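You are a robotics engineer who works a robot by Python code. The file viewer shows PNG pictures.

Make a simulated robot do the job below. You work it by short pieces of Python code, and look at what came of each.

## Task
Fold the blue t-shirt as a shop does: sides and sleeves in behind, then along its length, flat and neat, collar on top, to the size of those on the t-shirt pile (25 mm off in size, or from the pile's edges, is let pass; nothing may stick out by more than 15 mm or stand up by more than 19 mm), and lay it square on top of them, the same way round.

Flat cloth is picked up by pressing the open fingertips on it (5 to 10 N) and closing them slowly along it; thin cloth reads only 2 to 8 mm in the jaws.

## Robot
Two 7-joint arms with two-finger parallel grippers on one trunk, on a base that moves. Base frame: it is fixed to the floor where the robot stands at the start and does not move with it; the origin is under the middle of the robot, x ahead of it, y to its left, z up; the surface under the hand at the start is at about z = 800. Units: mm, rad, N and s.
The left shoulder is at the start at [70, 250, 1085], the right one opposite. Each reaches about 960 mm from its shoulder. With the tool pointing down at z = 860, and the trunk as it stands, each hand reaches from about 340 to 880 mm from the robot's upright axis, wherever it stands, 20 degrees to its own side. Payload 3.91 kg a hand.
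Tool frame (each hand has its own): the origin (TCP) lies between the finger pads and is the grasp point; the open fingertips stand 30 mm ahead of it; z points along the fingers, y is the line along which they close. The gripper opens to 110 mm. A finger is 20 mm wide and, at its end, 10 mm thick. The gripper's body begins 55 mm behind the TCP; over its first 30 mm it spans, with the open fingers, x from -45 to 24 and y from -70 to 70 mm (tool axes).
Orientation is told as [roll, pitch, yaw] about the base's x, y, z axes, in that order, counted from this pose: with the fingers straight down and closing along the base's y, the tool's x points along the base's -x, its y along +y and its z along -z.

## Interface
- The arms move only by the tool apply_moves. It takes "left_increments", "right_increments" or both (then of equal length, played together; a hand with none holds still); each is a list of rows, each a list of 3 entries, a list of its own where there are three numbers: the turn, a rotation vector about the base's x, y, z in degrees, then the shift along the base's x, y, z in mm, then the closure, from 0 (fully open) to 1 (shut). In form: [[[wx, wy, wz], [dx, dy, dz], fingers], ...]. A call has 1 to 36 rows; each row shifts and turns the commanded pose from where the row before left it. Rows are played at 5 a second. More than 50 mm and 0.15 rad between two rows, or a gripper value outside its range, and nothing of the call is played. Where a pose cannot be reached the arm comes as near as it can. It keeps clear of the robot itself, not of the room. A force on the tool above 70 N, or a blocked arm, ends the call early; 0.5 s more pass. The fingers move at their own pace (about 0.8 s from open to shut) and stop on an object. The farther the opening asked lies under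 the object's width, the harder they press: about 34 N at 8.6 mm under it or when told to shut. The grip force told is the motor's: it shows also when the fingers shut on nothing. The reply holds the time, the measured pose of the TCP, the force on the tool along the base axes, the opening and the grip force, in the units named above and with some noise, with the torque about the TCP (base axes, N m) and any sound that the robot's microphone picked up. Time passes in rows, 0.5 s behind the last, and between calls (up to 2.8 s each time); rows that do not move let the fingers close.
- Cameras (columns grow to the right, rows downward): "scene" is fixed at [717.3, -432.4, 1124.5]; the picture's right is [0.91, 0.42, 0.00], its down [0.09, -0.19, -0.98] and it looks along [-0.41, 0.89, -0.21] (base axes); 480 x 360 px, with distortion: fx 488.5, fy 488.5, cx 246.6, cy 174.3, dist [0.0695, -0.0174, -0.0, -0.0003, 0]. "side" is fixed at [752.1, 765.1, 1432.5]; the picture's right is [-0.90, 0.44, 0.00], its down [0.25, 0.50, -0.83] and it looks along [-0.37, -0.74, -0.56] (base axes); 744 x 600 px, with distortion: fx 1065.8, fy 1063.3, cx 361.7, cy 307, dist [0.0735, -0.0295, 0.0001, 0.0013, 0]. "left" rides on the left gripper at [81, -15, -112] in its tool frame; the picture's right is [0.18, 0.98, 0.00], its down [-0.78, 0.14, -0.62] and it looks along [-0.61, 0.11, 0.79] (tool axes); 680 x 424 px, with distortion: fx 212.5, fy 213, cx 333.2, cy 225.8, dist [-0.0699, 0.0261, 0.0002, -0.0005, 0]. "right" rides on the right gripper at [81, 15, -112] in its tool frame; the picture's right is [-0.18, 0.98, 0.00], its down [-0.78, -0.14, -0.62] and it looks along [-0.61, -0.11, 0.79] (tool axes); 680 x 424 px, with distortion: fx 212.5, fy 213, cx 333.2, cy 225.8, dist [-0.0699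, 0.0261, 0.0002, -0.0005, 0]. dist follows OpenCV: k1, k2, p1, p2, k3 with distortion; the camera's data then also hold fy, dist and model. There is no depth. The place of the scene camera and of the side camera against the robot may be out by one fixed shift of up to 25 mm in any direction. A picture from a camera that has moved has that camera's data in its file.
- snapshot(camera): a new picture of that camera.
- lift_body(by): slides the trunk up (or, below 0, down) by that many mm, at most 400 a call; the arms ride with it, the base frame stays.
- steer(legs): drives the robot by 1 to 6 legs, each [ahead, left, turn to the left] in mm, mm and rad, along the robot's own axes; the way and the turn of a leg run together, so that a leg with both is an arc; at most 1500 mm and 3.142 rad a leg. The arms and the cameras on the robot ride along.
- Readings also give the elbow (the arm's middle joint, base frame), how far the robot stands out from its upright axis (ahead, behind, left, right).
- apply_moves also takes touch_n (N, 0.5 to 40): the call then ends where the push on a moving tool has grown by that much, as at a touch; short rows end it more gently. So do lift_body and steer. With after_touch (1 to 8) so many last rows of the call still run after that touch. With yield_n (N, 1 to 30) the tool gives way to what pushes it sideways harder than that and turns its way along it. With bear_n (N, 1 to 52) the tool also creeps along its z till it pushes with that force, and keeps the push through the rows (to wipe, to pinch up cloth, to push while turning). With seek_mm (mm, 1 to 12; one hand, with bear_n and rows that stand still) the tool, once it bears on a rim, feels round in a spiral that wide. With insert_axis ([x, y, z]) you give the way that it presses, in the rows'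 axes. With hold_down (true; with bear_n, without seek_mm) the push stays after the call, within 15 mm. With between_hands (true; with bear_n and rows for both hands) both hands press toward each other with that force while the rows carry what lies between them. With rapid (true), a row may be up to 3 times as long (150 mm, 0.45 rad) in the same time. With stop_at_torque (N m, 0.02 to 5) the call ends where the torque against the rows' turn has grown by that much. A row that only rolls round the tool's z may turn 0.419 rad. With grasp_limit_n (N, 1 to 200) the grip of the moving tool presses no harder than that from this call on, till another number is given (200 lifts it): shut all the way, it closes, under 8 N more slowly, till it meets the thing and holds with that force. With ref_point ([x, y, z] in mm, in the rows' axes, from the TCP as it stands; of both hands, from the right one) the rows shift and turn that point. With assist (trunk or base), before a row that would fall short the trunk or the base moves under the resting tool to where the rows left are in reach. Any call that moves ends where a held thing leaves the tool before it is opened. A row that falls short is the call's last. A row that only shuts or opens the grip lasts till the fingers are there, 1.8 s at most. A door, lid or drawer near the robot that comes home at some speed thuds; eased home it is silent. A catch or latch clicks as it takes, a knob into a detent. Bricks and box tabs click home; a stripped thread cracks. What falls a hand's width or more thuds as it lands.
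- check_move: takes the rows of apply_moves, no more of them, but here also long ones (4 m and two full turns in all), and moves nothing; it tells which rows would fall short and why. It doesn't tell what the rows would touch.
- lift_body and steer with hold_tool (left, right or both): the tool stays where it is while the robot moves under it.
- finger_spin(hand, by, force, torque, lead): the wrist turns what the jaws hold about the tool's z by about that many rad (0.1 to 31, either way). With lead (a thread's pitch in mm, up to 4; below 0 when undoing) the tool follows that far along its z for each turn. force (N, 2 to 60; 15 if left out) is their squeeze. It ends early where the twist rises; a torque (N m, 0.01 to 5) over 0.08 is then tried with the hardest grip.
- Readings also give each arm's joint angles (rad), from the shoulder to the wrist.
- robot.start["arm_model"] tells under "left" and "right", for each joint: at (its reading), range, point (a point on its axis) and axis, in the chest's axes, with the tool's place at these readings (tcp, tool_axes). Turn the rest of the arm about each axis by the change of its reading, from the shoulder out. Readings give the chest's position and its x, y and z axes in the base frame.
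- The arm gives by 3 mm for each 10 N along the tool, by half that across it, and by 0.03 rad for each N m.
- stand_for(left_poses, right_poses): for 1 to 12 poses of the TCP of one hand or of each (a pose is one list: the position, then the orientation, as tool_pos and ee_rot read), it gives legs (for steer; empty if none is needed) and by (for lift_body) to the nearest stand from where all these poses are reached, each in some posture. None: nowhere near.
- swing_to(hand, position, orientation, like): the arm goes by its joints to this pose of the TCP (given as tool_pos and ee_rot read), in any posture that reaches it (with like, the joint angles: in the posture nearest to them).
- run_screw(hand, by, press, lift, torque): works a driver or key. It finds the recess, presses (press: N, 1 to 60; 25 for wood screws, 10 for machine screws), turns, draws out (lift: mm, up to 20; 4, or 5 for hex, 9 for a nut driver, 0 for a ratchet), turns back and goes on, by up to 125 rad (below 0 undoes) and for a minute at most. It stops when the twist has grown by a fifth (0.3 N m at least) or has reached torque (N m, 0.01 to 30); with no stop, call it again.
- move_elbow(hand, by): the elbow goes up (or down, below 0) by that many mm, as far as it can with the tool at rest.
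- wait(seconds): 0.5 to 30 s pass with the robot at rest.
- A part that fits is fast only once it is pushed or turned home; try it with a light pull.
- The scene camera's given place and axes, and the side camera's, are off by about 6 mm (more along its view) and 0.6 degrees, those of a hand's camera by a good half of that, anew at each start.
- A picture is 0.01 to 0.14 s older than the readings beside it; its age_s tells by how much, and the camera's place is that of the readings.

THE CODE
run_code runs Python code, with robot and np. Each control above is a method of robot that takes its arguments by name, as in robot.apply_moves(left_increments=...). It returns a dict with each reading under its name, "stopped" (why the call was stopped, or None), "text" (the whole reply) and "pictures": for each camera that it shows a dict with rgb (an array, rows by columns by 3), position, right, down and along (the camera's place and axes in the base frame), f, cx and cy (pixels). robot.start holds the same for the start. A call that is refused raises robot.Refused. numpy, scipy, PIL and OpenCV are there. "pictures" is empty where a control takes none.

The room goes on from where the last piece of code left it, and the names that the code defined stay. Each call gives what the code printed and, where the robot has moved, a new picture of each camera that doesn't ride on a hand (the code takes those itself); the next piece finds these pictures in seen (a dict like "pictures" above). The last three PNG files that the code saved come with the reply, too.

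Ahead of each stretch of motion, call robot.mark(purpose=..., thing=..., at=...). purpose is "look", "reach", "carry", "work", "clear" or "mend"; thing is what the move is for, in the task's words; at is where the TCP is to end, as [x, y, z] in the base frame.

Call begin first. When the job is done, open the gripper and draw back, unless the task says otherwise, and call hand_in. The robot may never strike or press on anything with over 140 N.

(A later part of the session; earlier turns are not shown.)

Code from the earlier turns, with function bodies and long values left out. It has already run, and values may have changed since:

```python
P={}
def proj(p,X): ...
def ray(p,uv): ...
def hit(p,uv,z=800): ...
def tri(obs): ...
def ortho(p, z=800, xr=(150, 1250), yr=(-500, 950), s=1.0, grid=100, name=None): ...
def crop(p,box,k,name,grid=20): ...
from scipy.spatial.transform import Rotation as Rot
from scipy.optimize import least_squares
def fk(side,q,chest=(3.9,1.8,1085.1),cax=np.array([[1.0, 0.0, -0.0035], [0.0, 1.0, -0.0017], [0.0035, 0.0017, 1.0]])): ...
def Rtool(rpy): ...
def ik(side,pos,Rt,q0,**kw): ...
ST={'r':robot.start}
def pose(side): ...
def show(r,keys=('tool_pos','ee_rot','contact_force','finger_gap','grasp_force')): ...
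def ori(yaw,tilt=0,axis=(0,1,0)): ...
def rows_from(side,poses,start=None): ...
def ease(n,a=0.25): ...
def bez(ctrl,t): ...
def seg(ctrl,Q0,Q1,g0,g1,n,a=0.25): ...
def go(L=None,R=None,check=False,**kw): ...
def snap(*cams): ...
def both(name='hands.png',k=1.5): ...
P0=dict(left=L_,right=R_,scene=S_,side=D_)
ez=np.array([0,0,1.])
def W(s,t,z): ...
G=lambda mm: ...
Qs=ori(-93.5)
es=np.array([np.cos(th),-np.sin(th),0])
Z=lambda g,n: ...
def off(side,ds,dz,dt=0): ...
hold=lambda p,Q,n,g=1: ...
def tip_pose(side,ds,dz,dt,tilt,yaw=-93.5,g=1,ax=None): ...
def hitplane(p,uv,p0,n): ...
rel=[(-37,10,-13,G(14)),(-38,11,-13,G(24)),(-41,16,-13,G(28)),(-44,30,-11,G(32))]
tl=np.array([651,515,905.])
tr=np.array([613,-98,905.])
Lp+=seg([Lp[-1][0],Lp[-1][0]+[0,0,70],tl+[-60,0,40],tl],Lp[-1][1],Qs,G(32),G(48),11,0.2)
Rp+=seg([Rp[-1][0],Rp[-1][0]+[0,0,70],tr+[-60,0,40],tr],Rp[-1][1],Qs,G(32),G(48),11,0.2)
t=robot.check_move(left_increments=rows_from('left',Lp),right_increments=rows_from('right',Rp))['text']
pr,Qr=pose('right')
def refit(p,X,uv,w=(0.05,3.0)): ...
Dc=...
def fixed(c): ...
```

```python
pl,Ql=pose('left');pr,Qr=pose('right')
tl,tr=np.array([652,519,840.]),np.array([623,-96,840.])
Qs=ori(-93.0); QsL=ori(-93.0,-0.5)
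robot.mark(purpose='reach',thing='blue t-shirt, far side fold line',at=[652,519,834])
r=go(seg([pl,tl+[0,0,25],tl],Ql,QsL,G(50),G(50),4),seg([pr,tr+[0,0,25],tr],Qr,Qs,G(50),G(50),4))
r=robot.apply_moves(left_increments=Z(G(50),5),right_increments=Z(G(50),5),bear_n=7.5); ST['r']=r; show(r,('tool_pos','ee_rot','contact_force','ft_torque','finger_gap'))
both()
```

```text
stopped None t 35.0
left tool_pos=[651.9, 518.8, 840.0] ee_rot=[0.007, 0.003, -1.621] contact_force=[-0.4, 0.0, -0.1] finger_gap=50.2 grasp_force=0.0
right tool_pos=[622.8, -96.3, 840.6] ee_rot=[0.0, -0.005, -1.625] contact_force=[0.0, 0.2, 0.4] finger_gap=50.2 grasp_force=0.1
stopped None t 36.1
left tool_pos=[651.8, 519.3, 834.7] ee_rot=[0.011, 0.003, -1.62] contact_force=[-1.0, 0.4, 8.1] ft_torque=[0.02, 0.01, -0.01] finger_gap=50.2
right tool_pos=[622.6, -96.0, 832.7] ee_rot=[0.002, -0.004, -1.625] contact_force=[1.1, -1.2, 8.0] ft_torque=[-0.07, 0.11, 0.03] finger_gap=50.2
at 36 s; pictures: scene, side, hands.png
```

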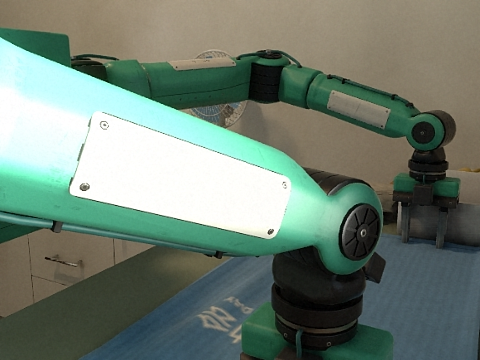

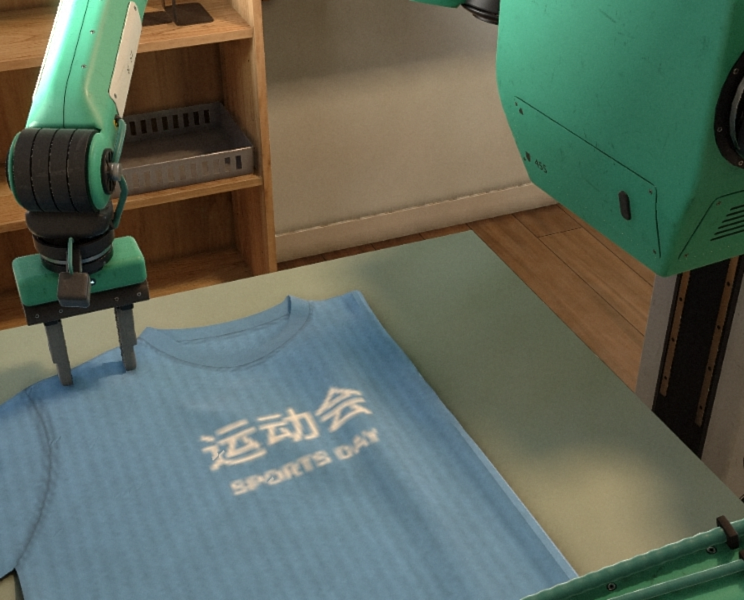

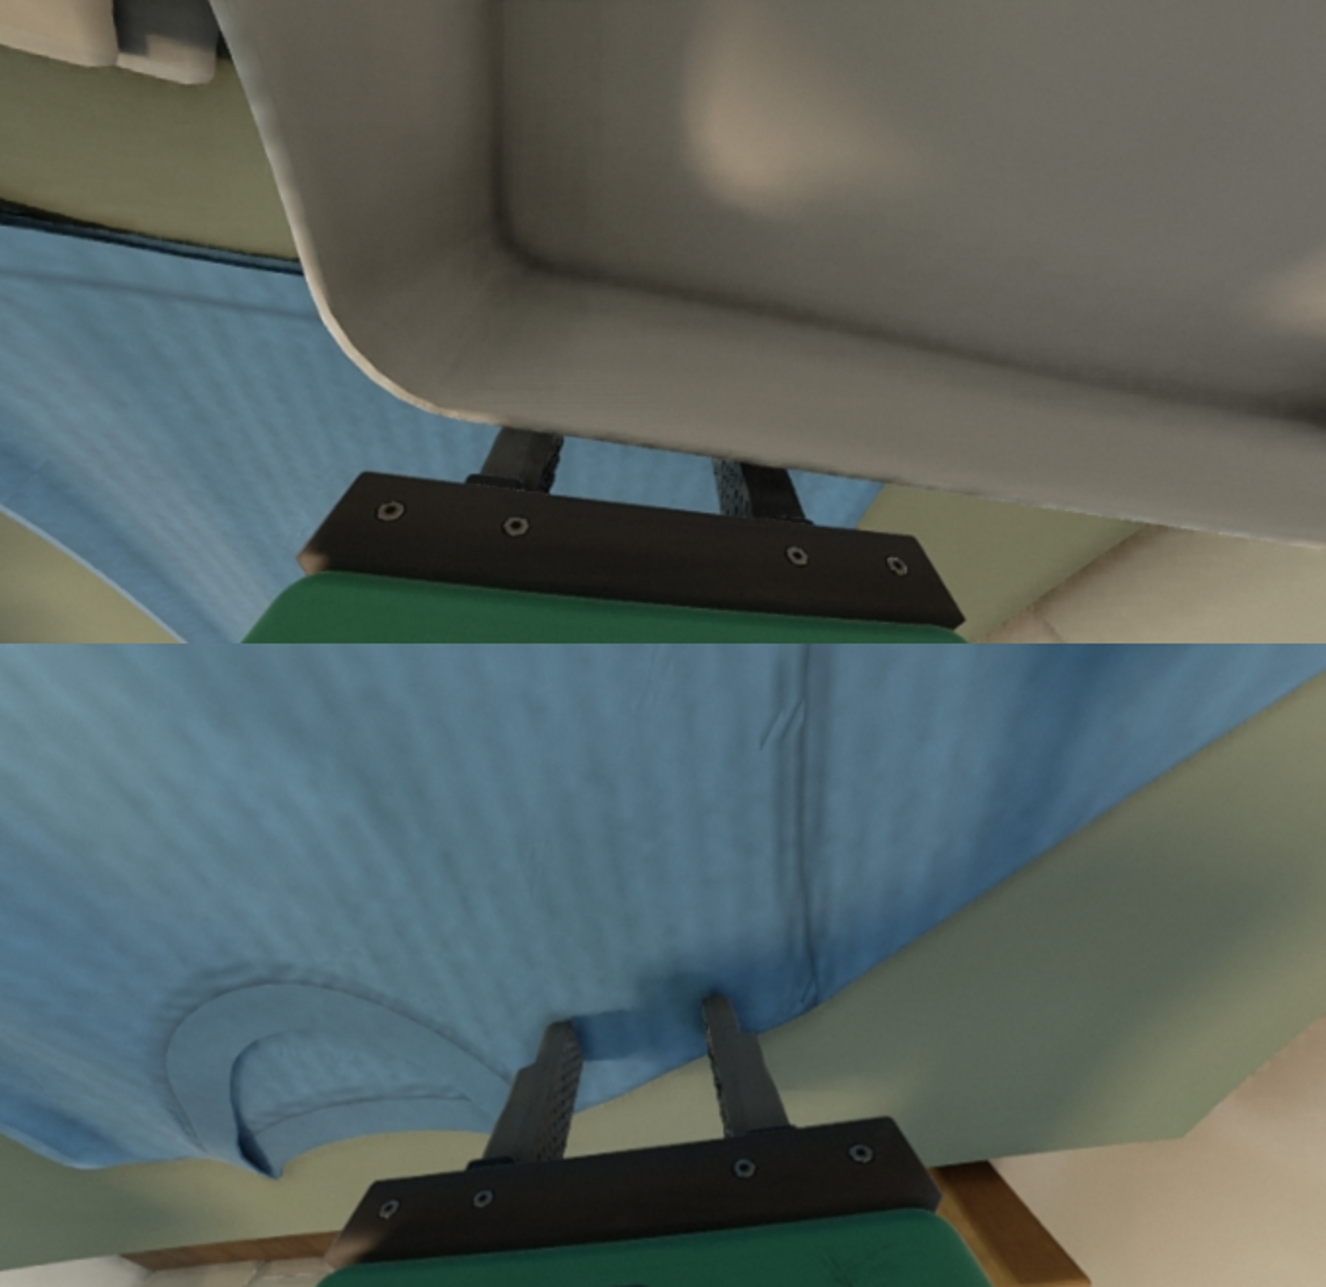

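```python
robot.mark(purpose='work',thing='blue t-shirt, pinch the far fold line',at=[652,519,834])
cl=[[[0,0,0],[0,0,0],G(g)] for g in np.linspace(50,0,10)[1:]]
r=robot.apply_moves(left_increments=Z(G(50),1)+cl,right_increments=[[[0,0.25,0],[0,0,0],G(50)]]+cl,bear_n=7.5); ST['r']=r; show(r,('tool_pos','contact_force','ft_torque','finger_gap','grasp_force'))
both()
```

```text
stopped None t 44.7
left tool_pos=[651.9, 518.7, 834.8] contact_force=[-1.2, -0.5, 7.3] ft_torque=[-0.01, 0.01, 0.0] finger_gap=3.4 grasp_force=33.5
right tool_pos=[621.8, -95.9, 832.9] contact_force=[-0.6, 1.0, 6.9] ft_torque=[-0.07, 0.02, 0.0] finger_gap=5.7 grasp_force=3.7
at 45 s; pictures: scene, side, hands.png
```

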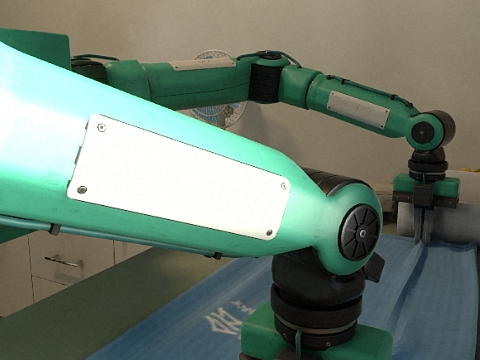

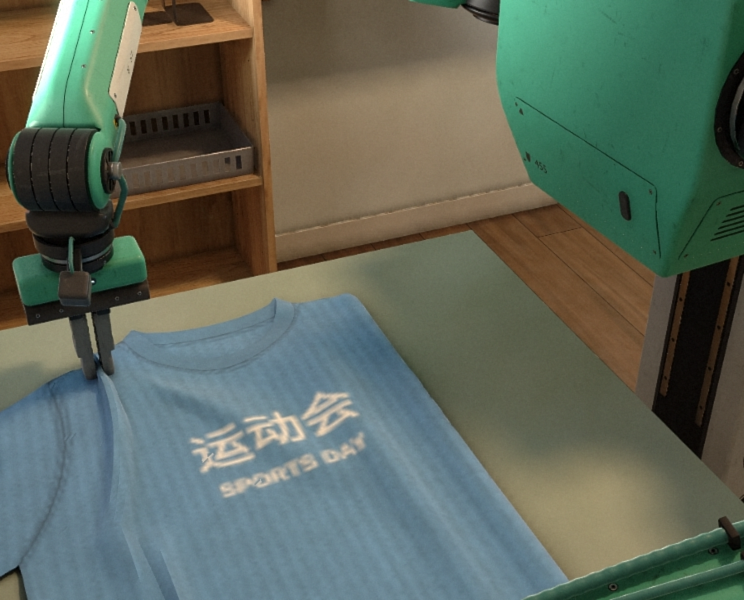

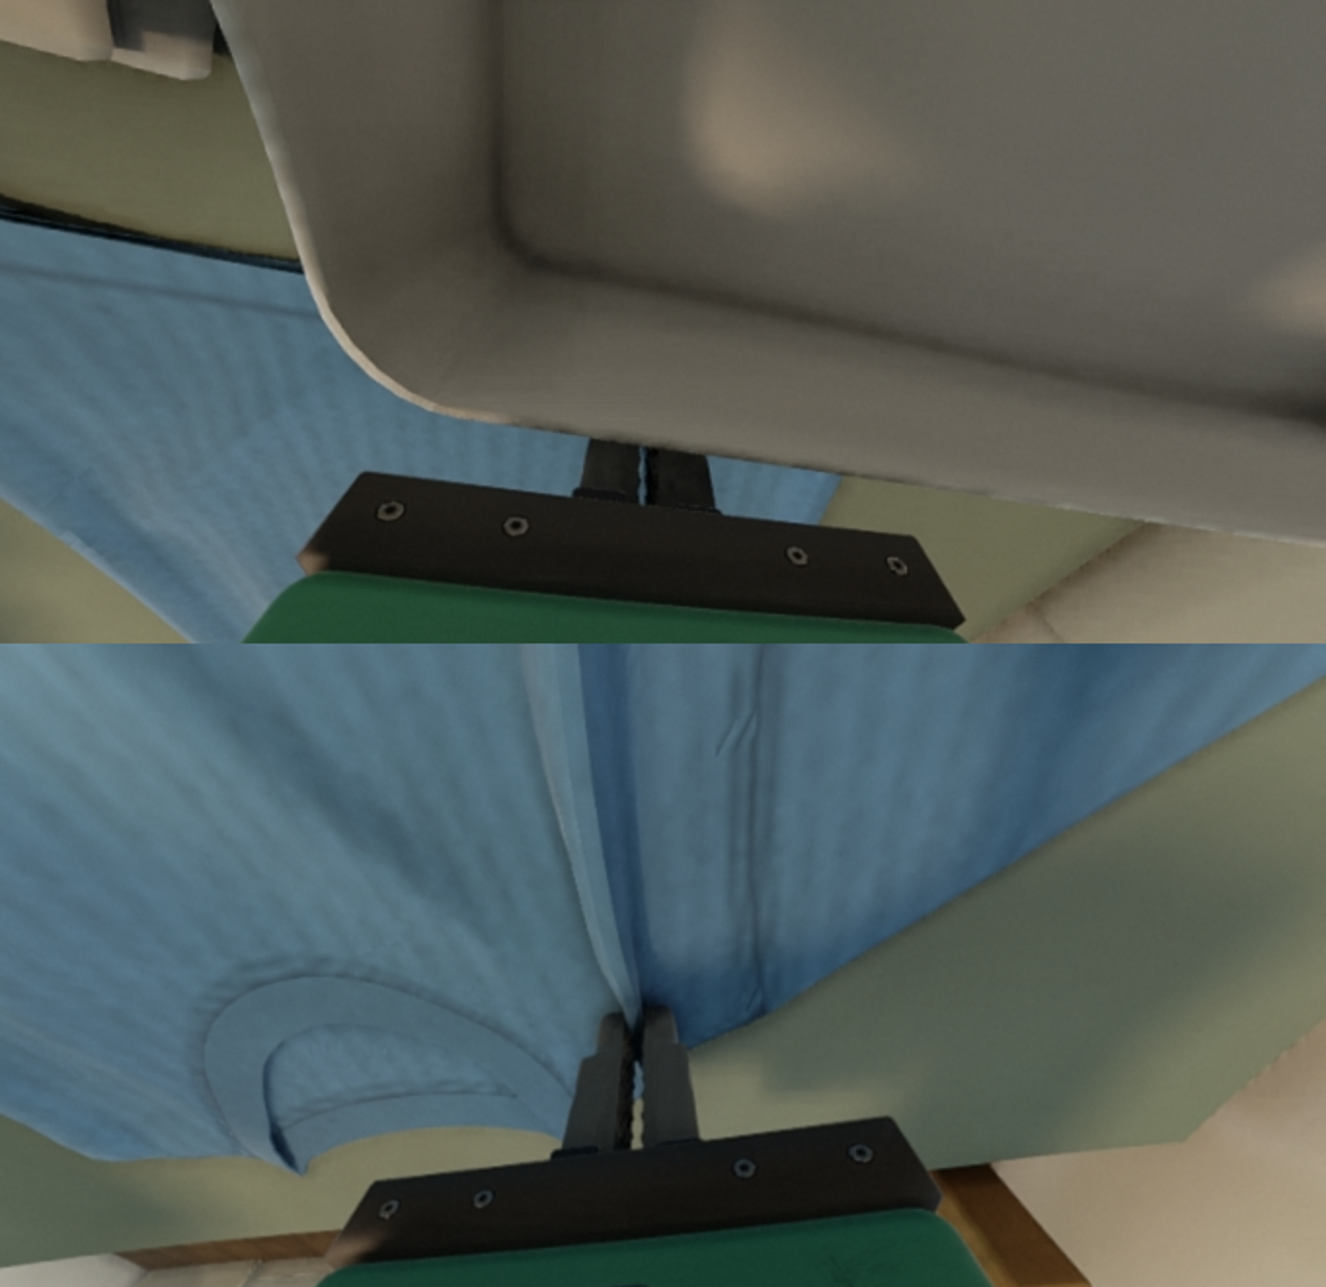

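```python
A_l=np.array([651.9,518.7,834.8]);A_r=np.array([622.3,-95.9,832.9])
th=np.radians(3.0); et=np.array([np.sin(th),np.cos(th),0]); es=np.array([np.cos(th),-np.sin(th),0])
pl,Ql=pose('left');pr,Qr=pose('right')
key=[(1,6,1),(7,22,2),(22,45,3),(46,72,4),(75,100,5),(106,129,5),(137,157,5),(167,184,5),(195,208,5),(219,228,5),(238,241,5),(248,246,5)]
Lp=hold(pl,Ql,2)+[tip_pose('left',-a,b,0,0,yaw=-93) for a,b,c in key]; Rp=hold(pr,Qr,2)+[tip_pose('right',-a,b,c+1,0,yaw=-93) for a,b,c in key]
t=robot.check_move(left_increments=rows_from('left',Lp),right_increments=rows_from('right',Rp))['text']; print(t)
if 'every row' in t:
    robot.mark(purpose='work',thing='blue t-shirt, fold far side and sleeve under',at=Lp[-1][0].tolist())
    r=go(Lp,Rp); both()
```

```text
every row is in reach
stopped None t 48.5
left tool_pos=[403.4, 532.4, 1077.1] ee_rot=[-0.007, 0.003, -1.623] contact_force=[-0.2, -0.6, -0.7] finger_gap=3.4 grasp_force=33.9
right tool_pos=[375.0, -89.1, 1075.1] ee_rot=[-0.003, -0.004, -1.627] contact_force=[0.0, 0.9, -0.5] finger_gap=3.4 grasp_force=34.3
at 50 s; pictures: scene, side, hands.png
```

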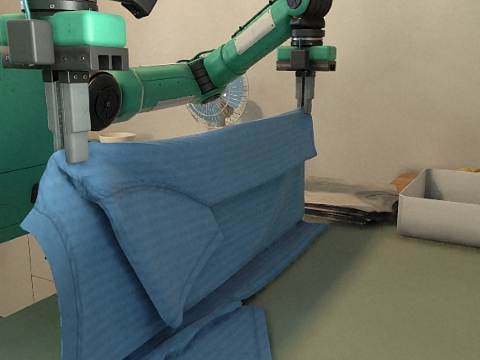

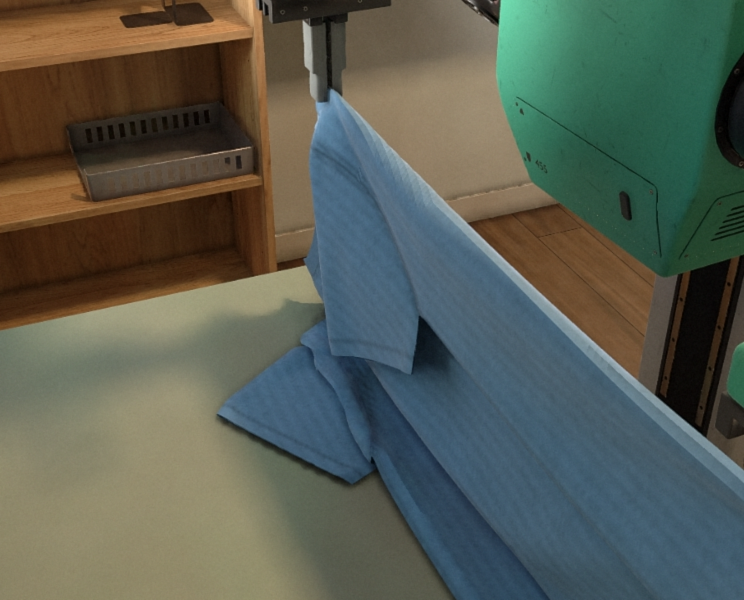

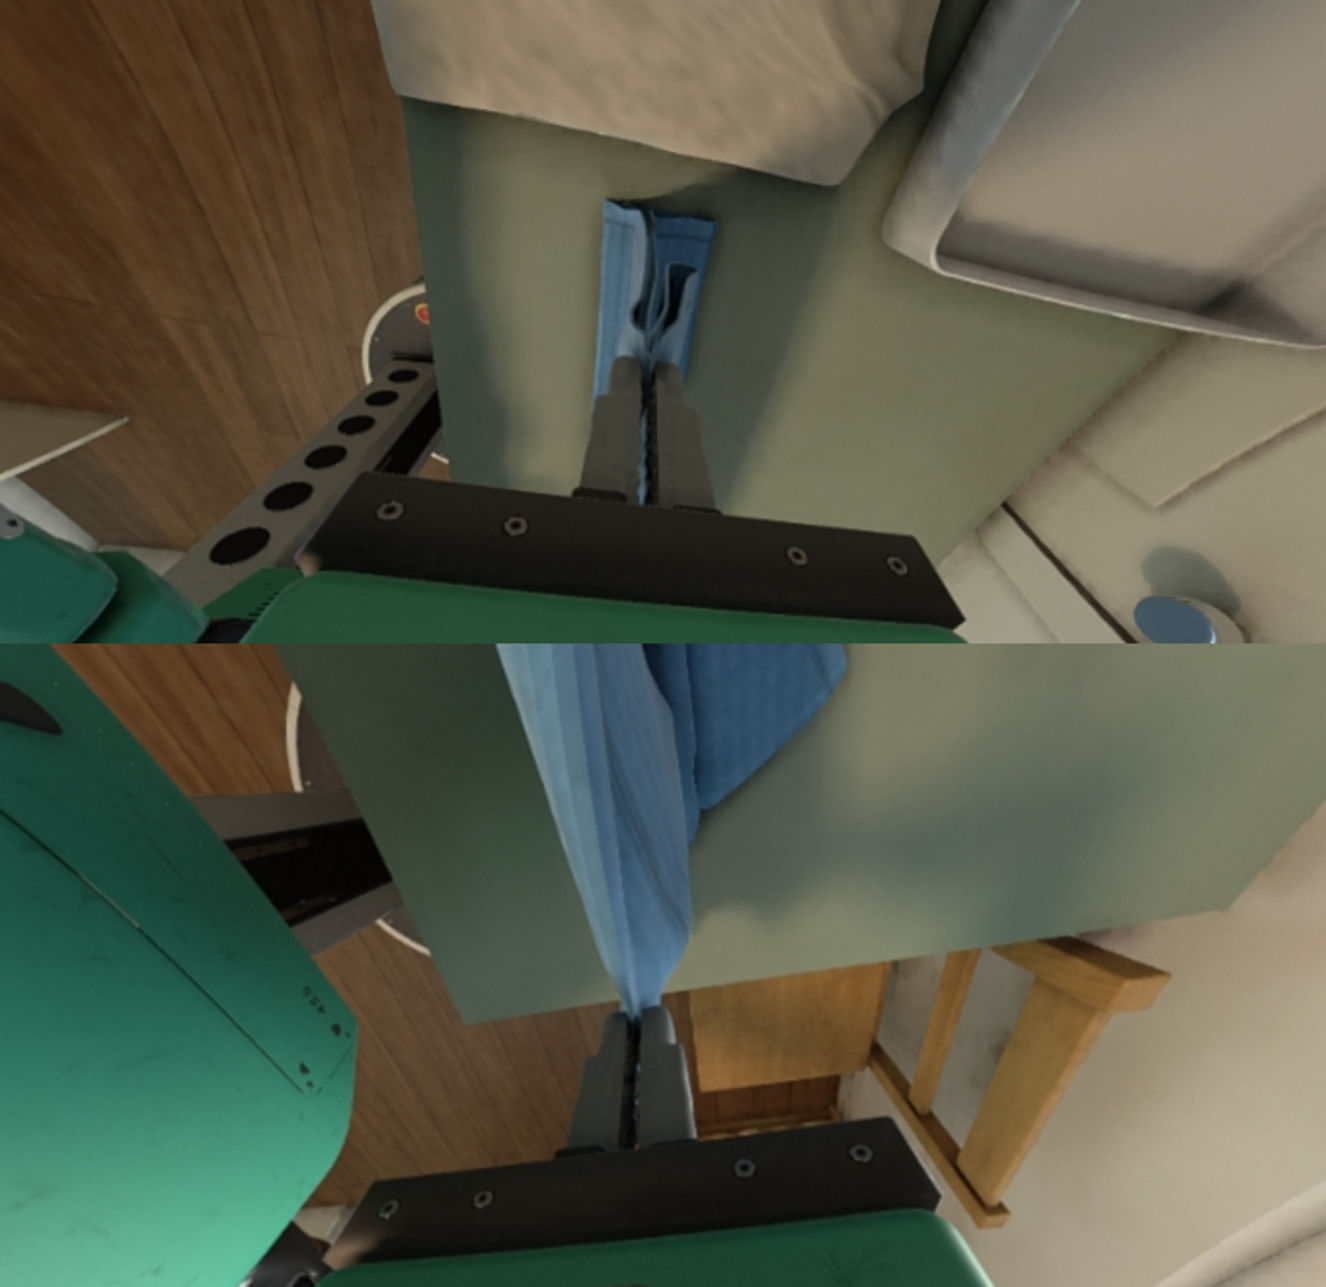

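```python
snap('scene','side')
P1=dict(P)
Sc=refit(P0['scene'],[(323,564,804),(472,85,805),(619.5,114,805),(398.9,534.8,804.3),(455.9,531.4,804.3),(403.4,532.4,1047),(375,-89.1,1045),(600,555,883)],
  [(275,216),(247,326),(361,343),(297,223),(325,228),(305,113),(73,162),(399,193.5)])
print('tip',tri([(Sc,(176,328)),(Dc,(333,355))]))
print('corner',tri([(Sc,(223,236)),(Dc,(411,373))]))
print('first sleeve',hit(Dc,(218,413),805),hit(Dc,(353,484),805),hit(Dc,(372,462),805))
print('hem flap',hit(P['left'],(366,113),805),hit(P['left'],(311,103),815))
ortho(P['left'],z=828,xr=(180,640),yr=(520,700),s=3,grid=50,name='a.png')
crop(P['side'],(190,290,470,510),5,'b.png',grid=0)
```

```text
[  2.46 -10.17   7.09  -0.01   0.2   -0.08] 3.697714659684266
tip (array([420.32,   8.15, 830.66]), [np.float64(0.7238102994750146), np.float64(0.7238102994750509)])
corner (array([413.76, 144.11, 900.81]), [np.float64(0.8016665606058325), np.float64(0.801666560605889)])
first sleeve [539.29  10.6  805.  ] [470.35 149.73 805.  ] [443.45 132.73 805.  ]
hem flap [453.15 557.31 805.  ] [363.43 561.76 815.  ]
at 50 s; pictures: a.png, b.png
```

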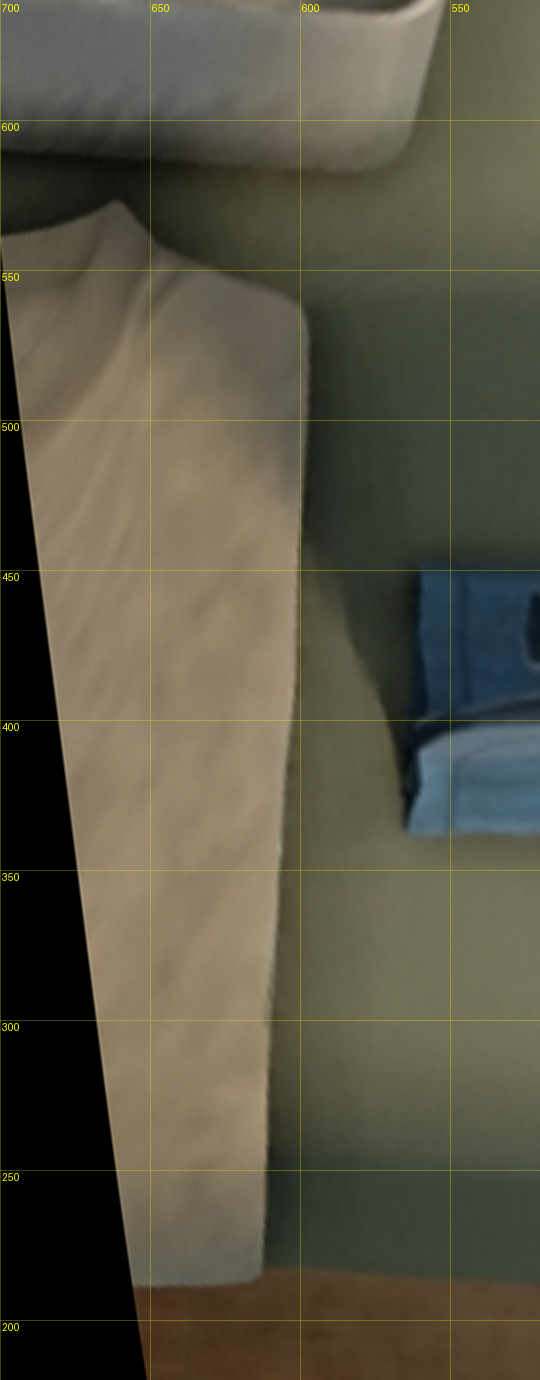

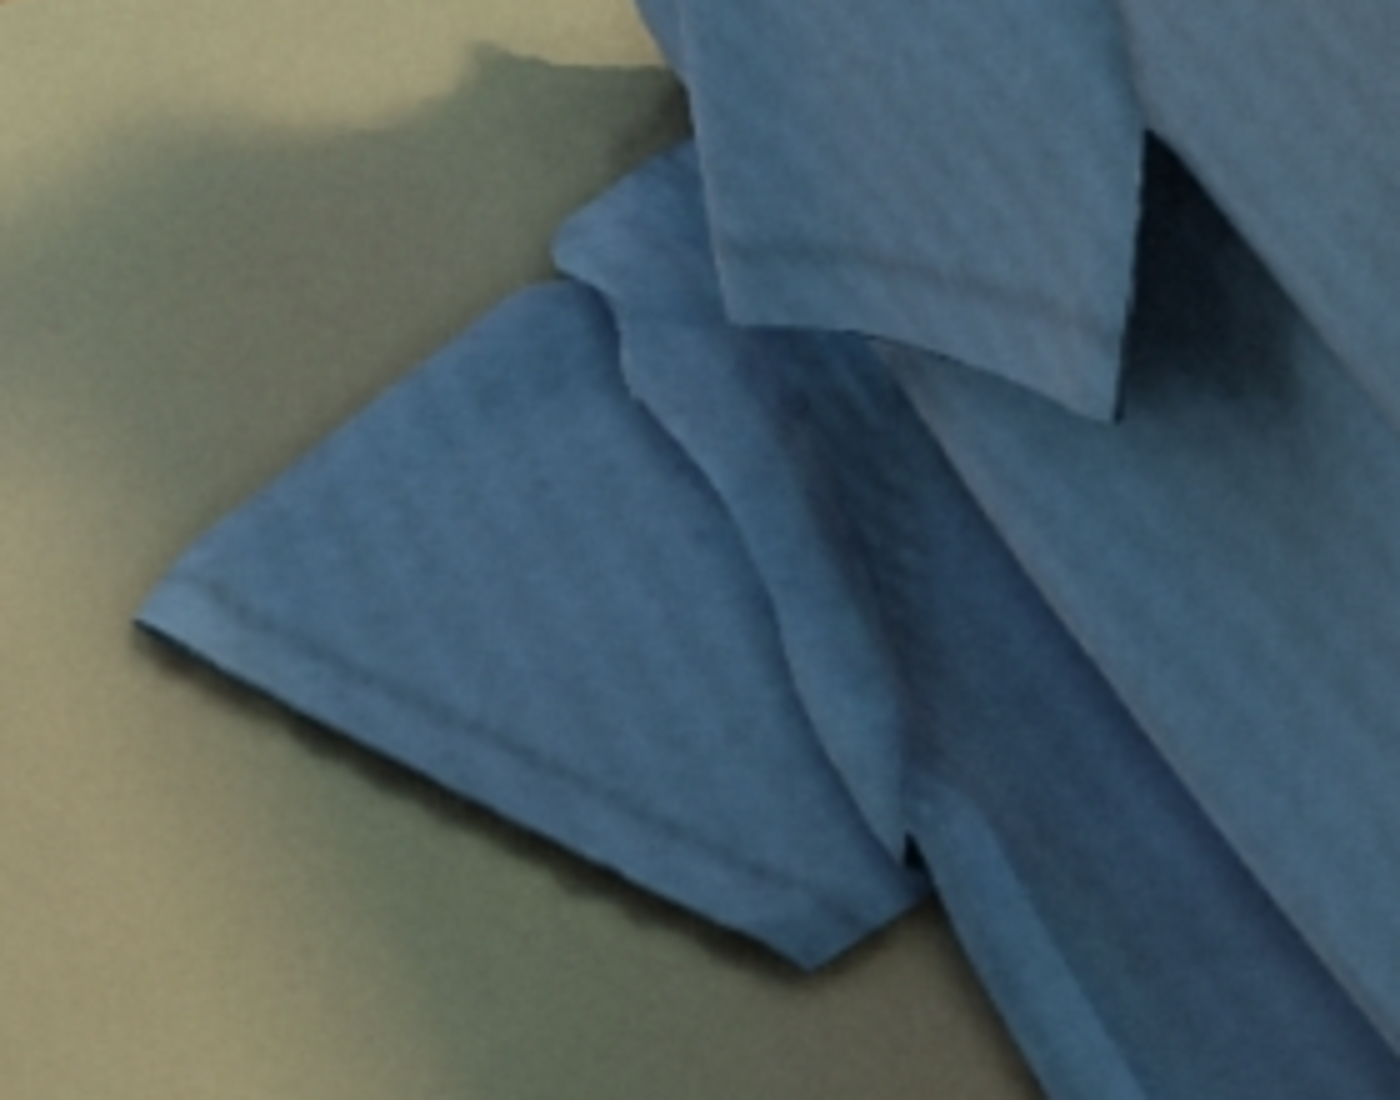

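```python
key=[(258,256,0),(278,277,0),(302,296,0),(324,305,1),(340,300,2),(346,280,4),(344,257,6),(338,238,8),(326,226,9),(308,220,10),(288,215,10),(270,210,10)]
Lp=[tip_pose('left',-a,b,0,c,yaw=-93) for a,b,c in key]; Rp=[tip_pose('right',-a,b,6,c,yaw=-93) for a,b,c in key]
t=robot.check_move(left_increments=rows_from('left',Lp),right_increments=rows_from('right',Rp))['text']; print(t)
if 'every row' in t:
    r=go(Lp,Rp); both()
```

```text
left hand would fall short: row 1, 2, 3, 4, 5 (row 1: joint 1, 6 at its end (1 is at the shoulder); short by 15.0 mm and 0.0 rad; another posture of the arm reaches the last pose; with assist the robot looks for a place from which the rows are in reach)
at 50 s; pictures: scene, side
```

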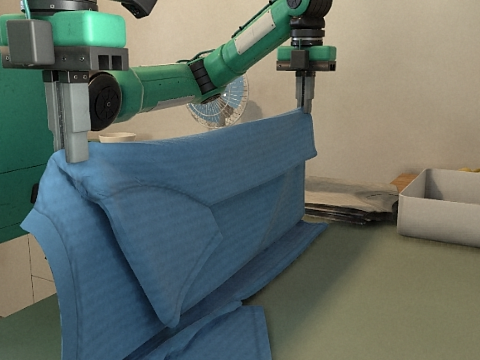

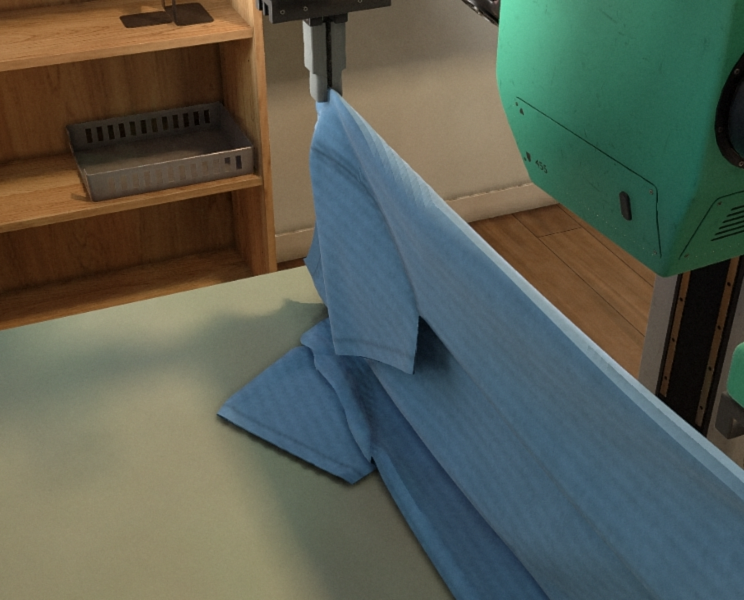

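```python
print(ST['r']['left_joint angles'],ST['r']['right_joint angles'],ST['r']['chest position'])
key=[(262,304,0),(285,304,0),(308,304,0),(328,303,1),(341,296,2),(346,279,4),(344,257,6),(338,238,8),(326,226,9),(308,220,10),(288,215,10),(270,210,10)]
Lp=[tip_pose('left',-a,b-58,0,c,yaw=-93) for a,b,c in key]; Rp=[tip_pose('right',-a,b-58,6,c,yaw=-93) for a,b,c in key]
t=robot.check_move(left_increments=rows_from('left',Lp),right_increments=rows_from('right',Rp))['text']; print(t)
```

```text
[2.957, 1.536, -2.47, 1.932, 1.787, -2.016, -1.199] [2.279, 0.592, -1.751, 2.196, -0.958, 1.436, -0.009] [2.6, 1.4, 1084.4]
left hand would fall short: row 1, 2, 3, 4, 5 (row 1: joint 1, 6 at its end (1 is at the shoulder); short by 13.0 mm and 0.0 rad; another posture of the arm reaches the last pose; with assist the robot looks for a place from which the rows are in reach)
at 50 s; pictures: scene, side
```

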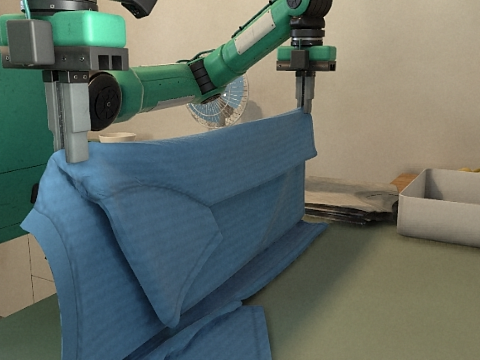

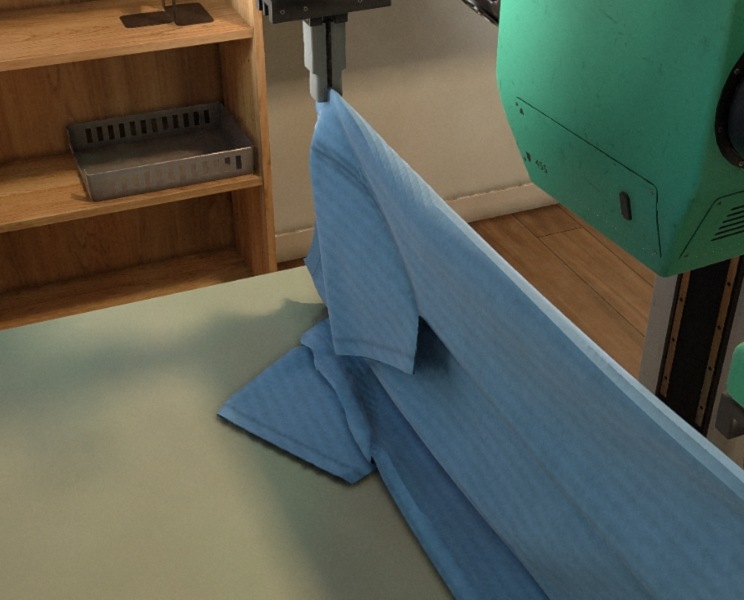

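```python
key=[(258,256,0),(278,277,0),(302,296,0),(324,305,1),(340,300,2),(346,280,4),(344,257,6),(338,238,8),(326,226,9),(308,220,10),(288,215,10),(270,210,10)]
for up in (110,130):
    Lp=[tip_pose('left',-a,b-up,0,c,yaw=-93) for a,b,c in [(248,246,0)]+key]; Rp=[tip_pose('right',-a,b-up,6,c,yaw=-93) for a,b,c in [(248,246,0)]+key]
    t=robot.check_move(left_increments=rows_from('left',Lp),right_increments=rows_from('right',Rp))['text']; print(up,t)
    if 'every row' in t: break
if 'every row' in t:
    r=robot.lift_body(by=up,hold_tool='both'); ST['r']=r; show(r); print(r['left_joint angles'],r['right_joint angles'],r['chest position'])
    Lp=[tip_pose('left',-a,b,0,c,yaw=-93) for a,b,c in key]; Rp=[tip_pose('right',-a,b,6,c,yaw=-93) for a,b,c in key]
    t=robot.check_move(left_increments=rows_from('left',Lp),right_increments=rows_from('right',Rp))['text']; print(t)
    if 'every row' in t:
        r=go(Lp,Rp); both()
```

```text
110 every row is in reach
stopped None t 52.7
left tool_pos=[404.0, 532.1, 1076.6] ee_rot=[-0.007, 0.005, -1.623] contact_force=[0.0, -1.0, -0.6] finger_gap=3.4 grasp_force=34.4
right tool_pos=[375.8, -88.9, 1075.5] ee_rot=[-0.005, -0.002, -1.627] contact_force=[0.1, 1.3, -0.4] finger_gap=3.4 grasp_force=34.1
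[2.85, 1.712, -2.536, 2.033, 1.581, -1.915, -1.222] [2.133, 0.555, -1.901, 2.306, -1.213, 1.255, 0.098] [3.1, 1.7, 1193.3]
every row is in reach
stopped None t 56.5
left tool_pos=[387.0, 532.5, 1044.7] ee_rot=[-0.173, -0.004, -1.625] contact_force=[-0.1, -0.8, -0.6] finger_gap=3.4 grasp_force=34.5
right tool_pos=[356.1, -87.8, 1042.3] ee_rot=[-0.174, 0.002, -1.621] contact_force=[-0.1, 0.9, -0.3] finger_gap=3.4 grasp_force=33.9
at 58 s; pictures: scene, side, hands.png
```

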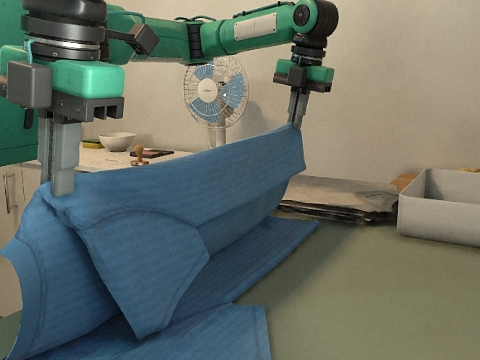

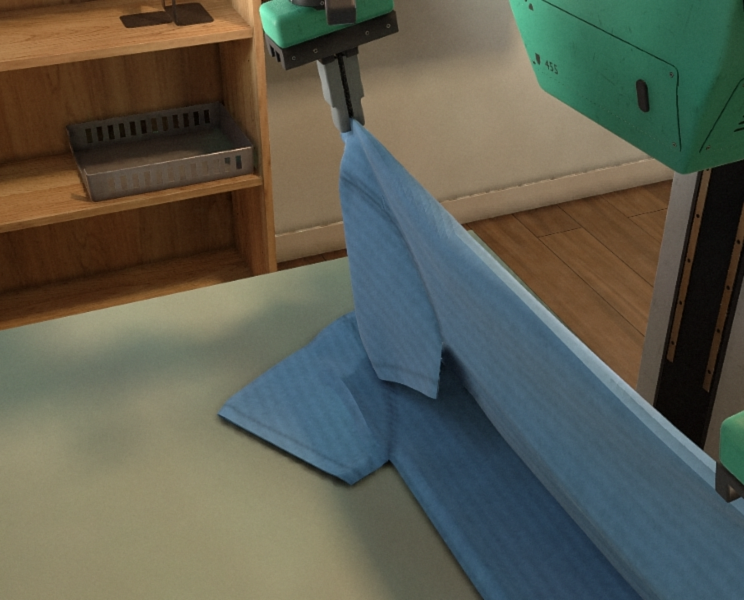

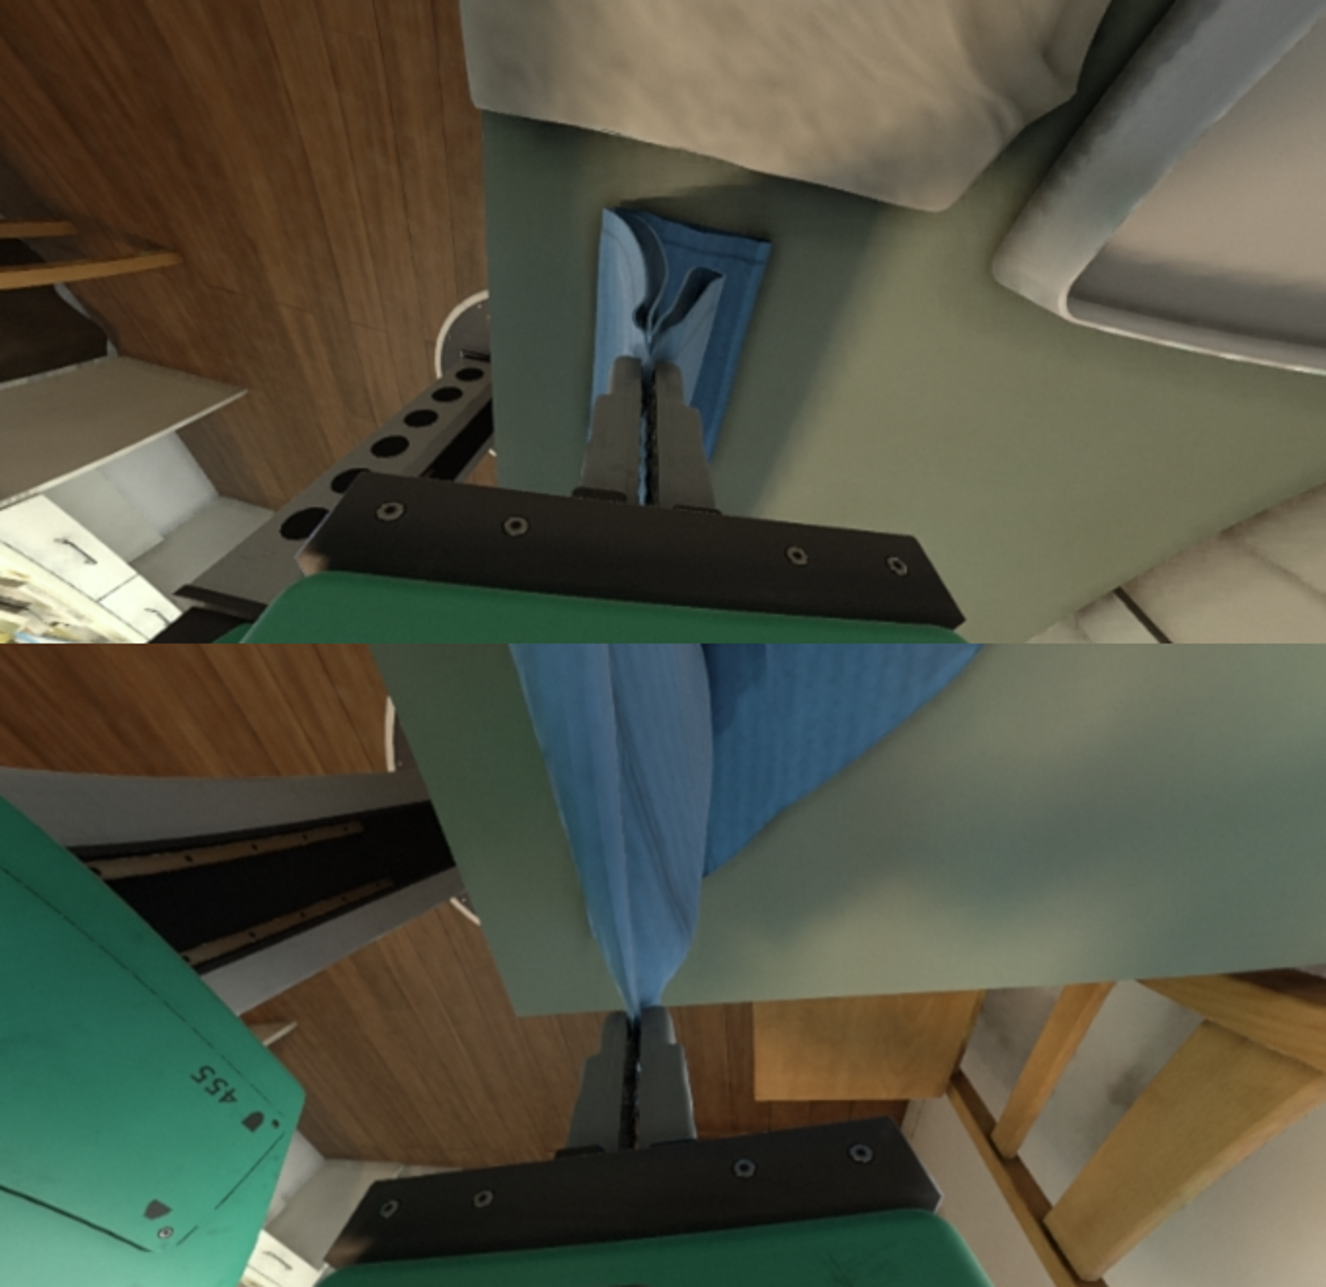

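```python
snap('scene','side')
print('tip',tri([(Sc,(138,338)),(Dc,(382,379))]))
print('corner',tri([(Sc,(209,256)),(Dc,(436,399))]))
print('armpit1',hit(Dc,(390,461),805),'flap edge',hit(Dc,(478,598),805),'prev',hit(Dc,(455,598),805),hit(P['left'],(395,124),805))
crop(P['scene'],(0,170,300,360),5,'a.png',grid=0)
crop(P['side'],(200,270,500,520),4,'b.png',grid=0)
```

```text
tip (array([365.42,  15.14, 795.34]), [np.float64(8.612071030945467), np.float64(8.612071030945431)])
corner (array([389.45, 146.07, 866.14]), [np.float64(0.9251034333889933), np.float64(0.9251034333888788)])
armpit1 [428.9 138.6 805. ] flap edge [441.09 300.46 805.  ] prev [456.49 292.81 805.  ] [436.89 555.22 805.  ]
at 58 s; pictures: a.png, b.png
```

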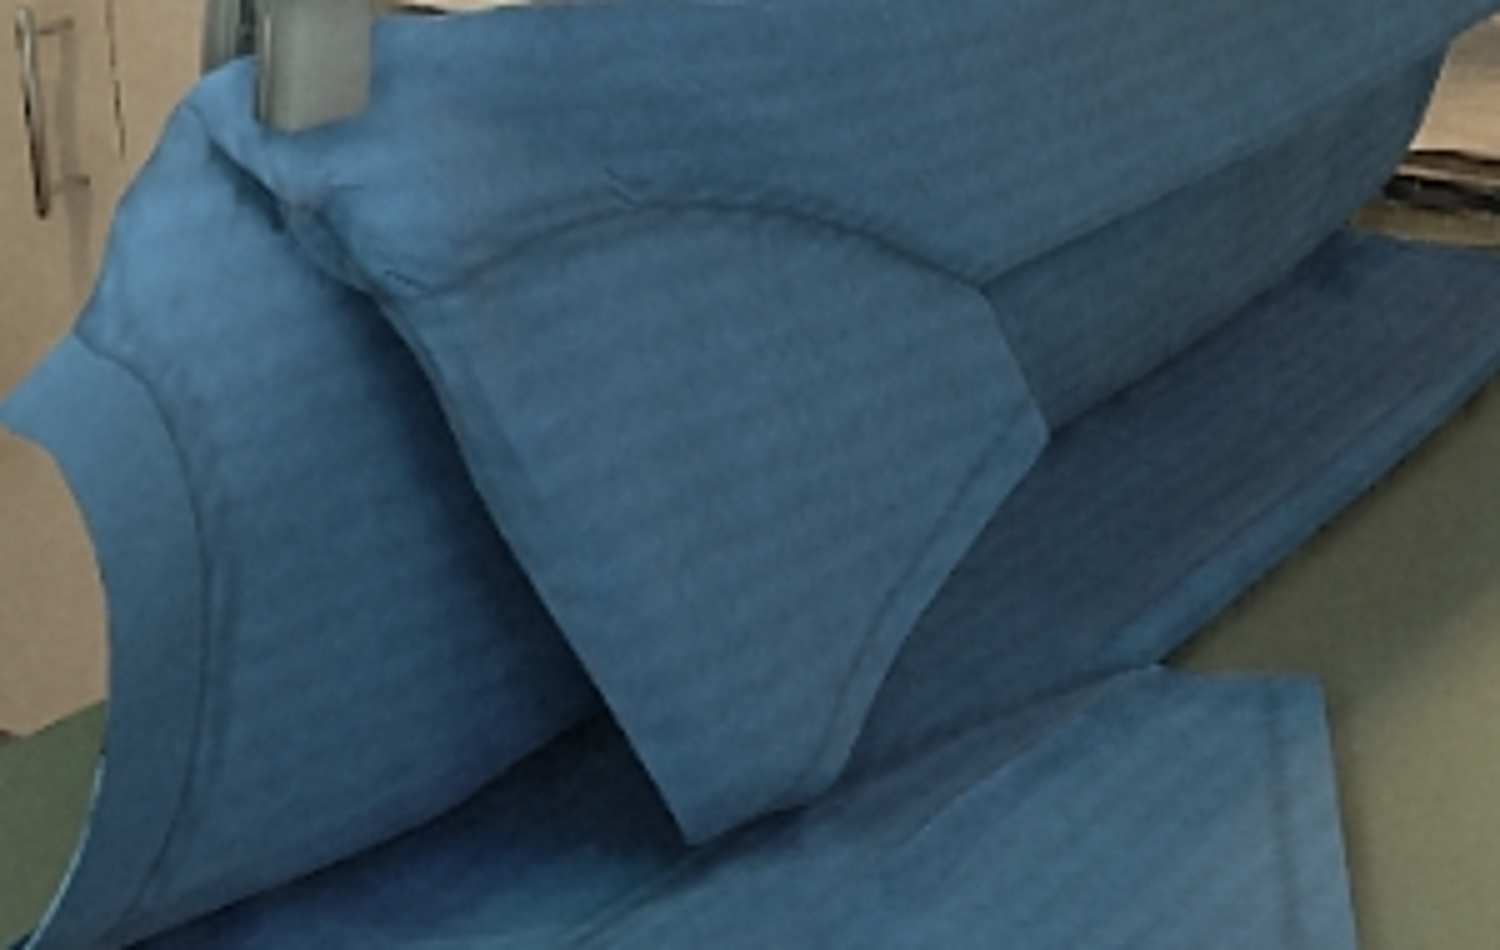

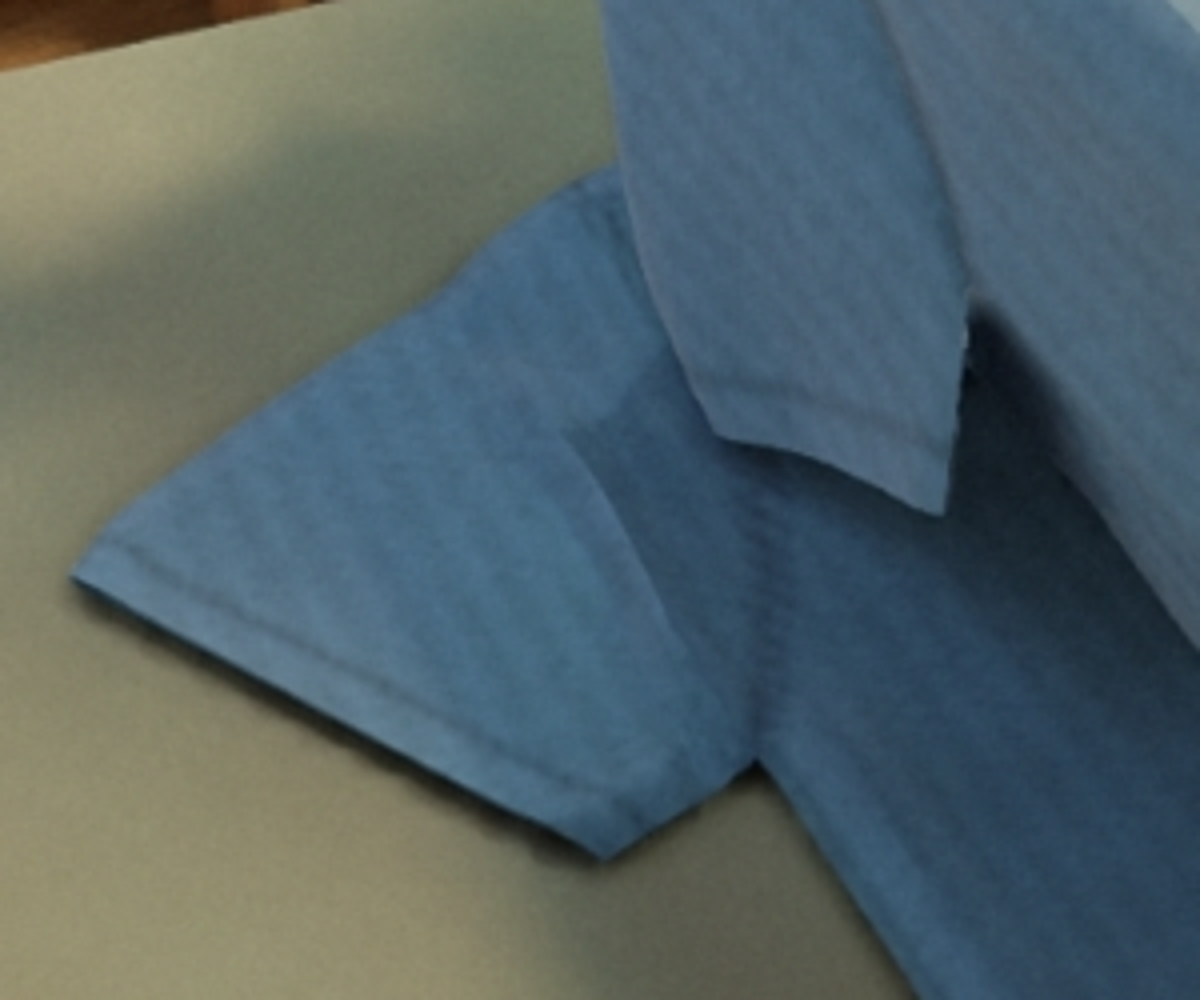

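```python
pl,Ql=pose('left'); tipL=pl+30*Ql.apply([0,0,-1])
X=hitplane(P['left'],(361.5,137.5),tipL+24*et,et); print((X-tipL)@es,(X-tipL)[2])
key=[(252,203,10),(228,188,10),(204,168,11),(182,147,11),(164,126,12),(149,107,12),(136,92,13),(119,80,13),(99,70,13),(79,60,13),(61,47,13),(46,33,13),(35,20,13),(29,12,13),(27,10,13)]
Lp=[tip_pose('left',-a,b,0,c,yaw=-93) for a,b,c in key]; Rp=[tip_pose('right',-a,b,6,c,yaw=-93) for a,b,c in key]
t=robot.check_move(left_increments=rows_from('left',Lp),right_increments=rows_from('right',Rp))['text']; print(t)
if 'every row' in t:
    robot.mark(purpose='work',thing='blue t-shirt, fold far side and sleeve under',at=Lp[-1][0].tolist())
    r=go(Lp,Rp); both()
```

```text
10.340263313845208 -91.87720813697058
every row is in reach
stopped None t 61.5
left tool_pos=[631.9, 519.4, 844.3] ee_rot=[-0.23, 0.004, -1.623] contact_force=[-0.8, -0.7, -0.1] finger_gap=3.4 grasp_force=34.1
right tool_pos=[602.4, -101.3, 841.7] ee_rot=[-0.23, 0.0, -1.625] contact_force=[-0.6, 1.1, 0.4] finger_gap=3.4 grasp_force=33.5
at 62 s; pictures: scene, side, hands.png
```

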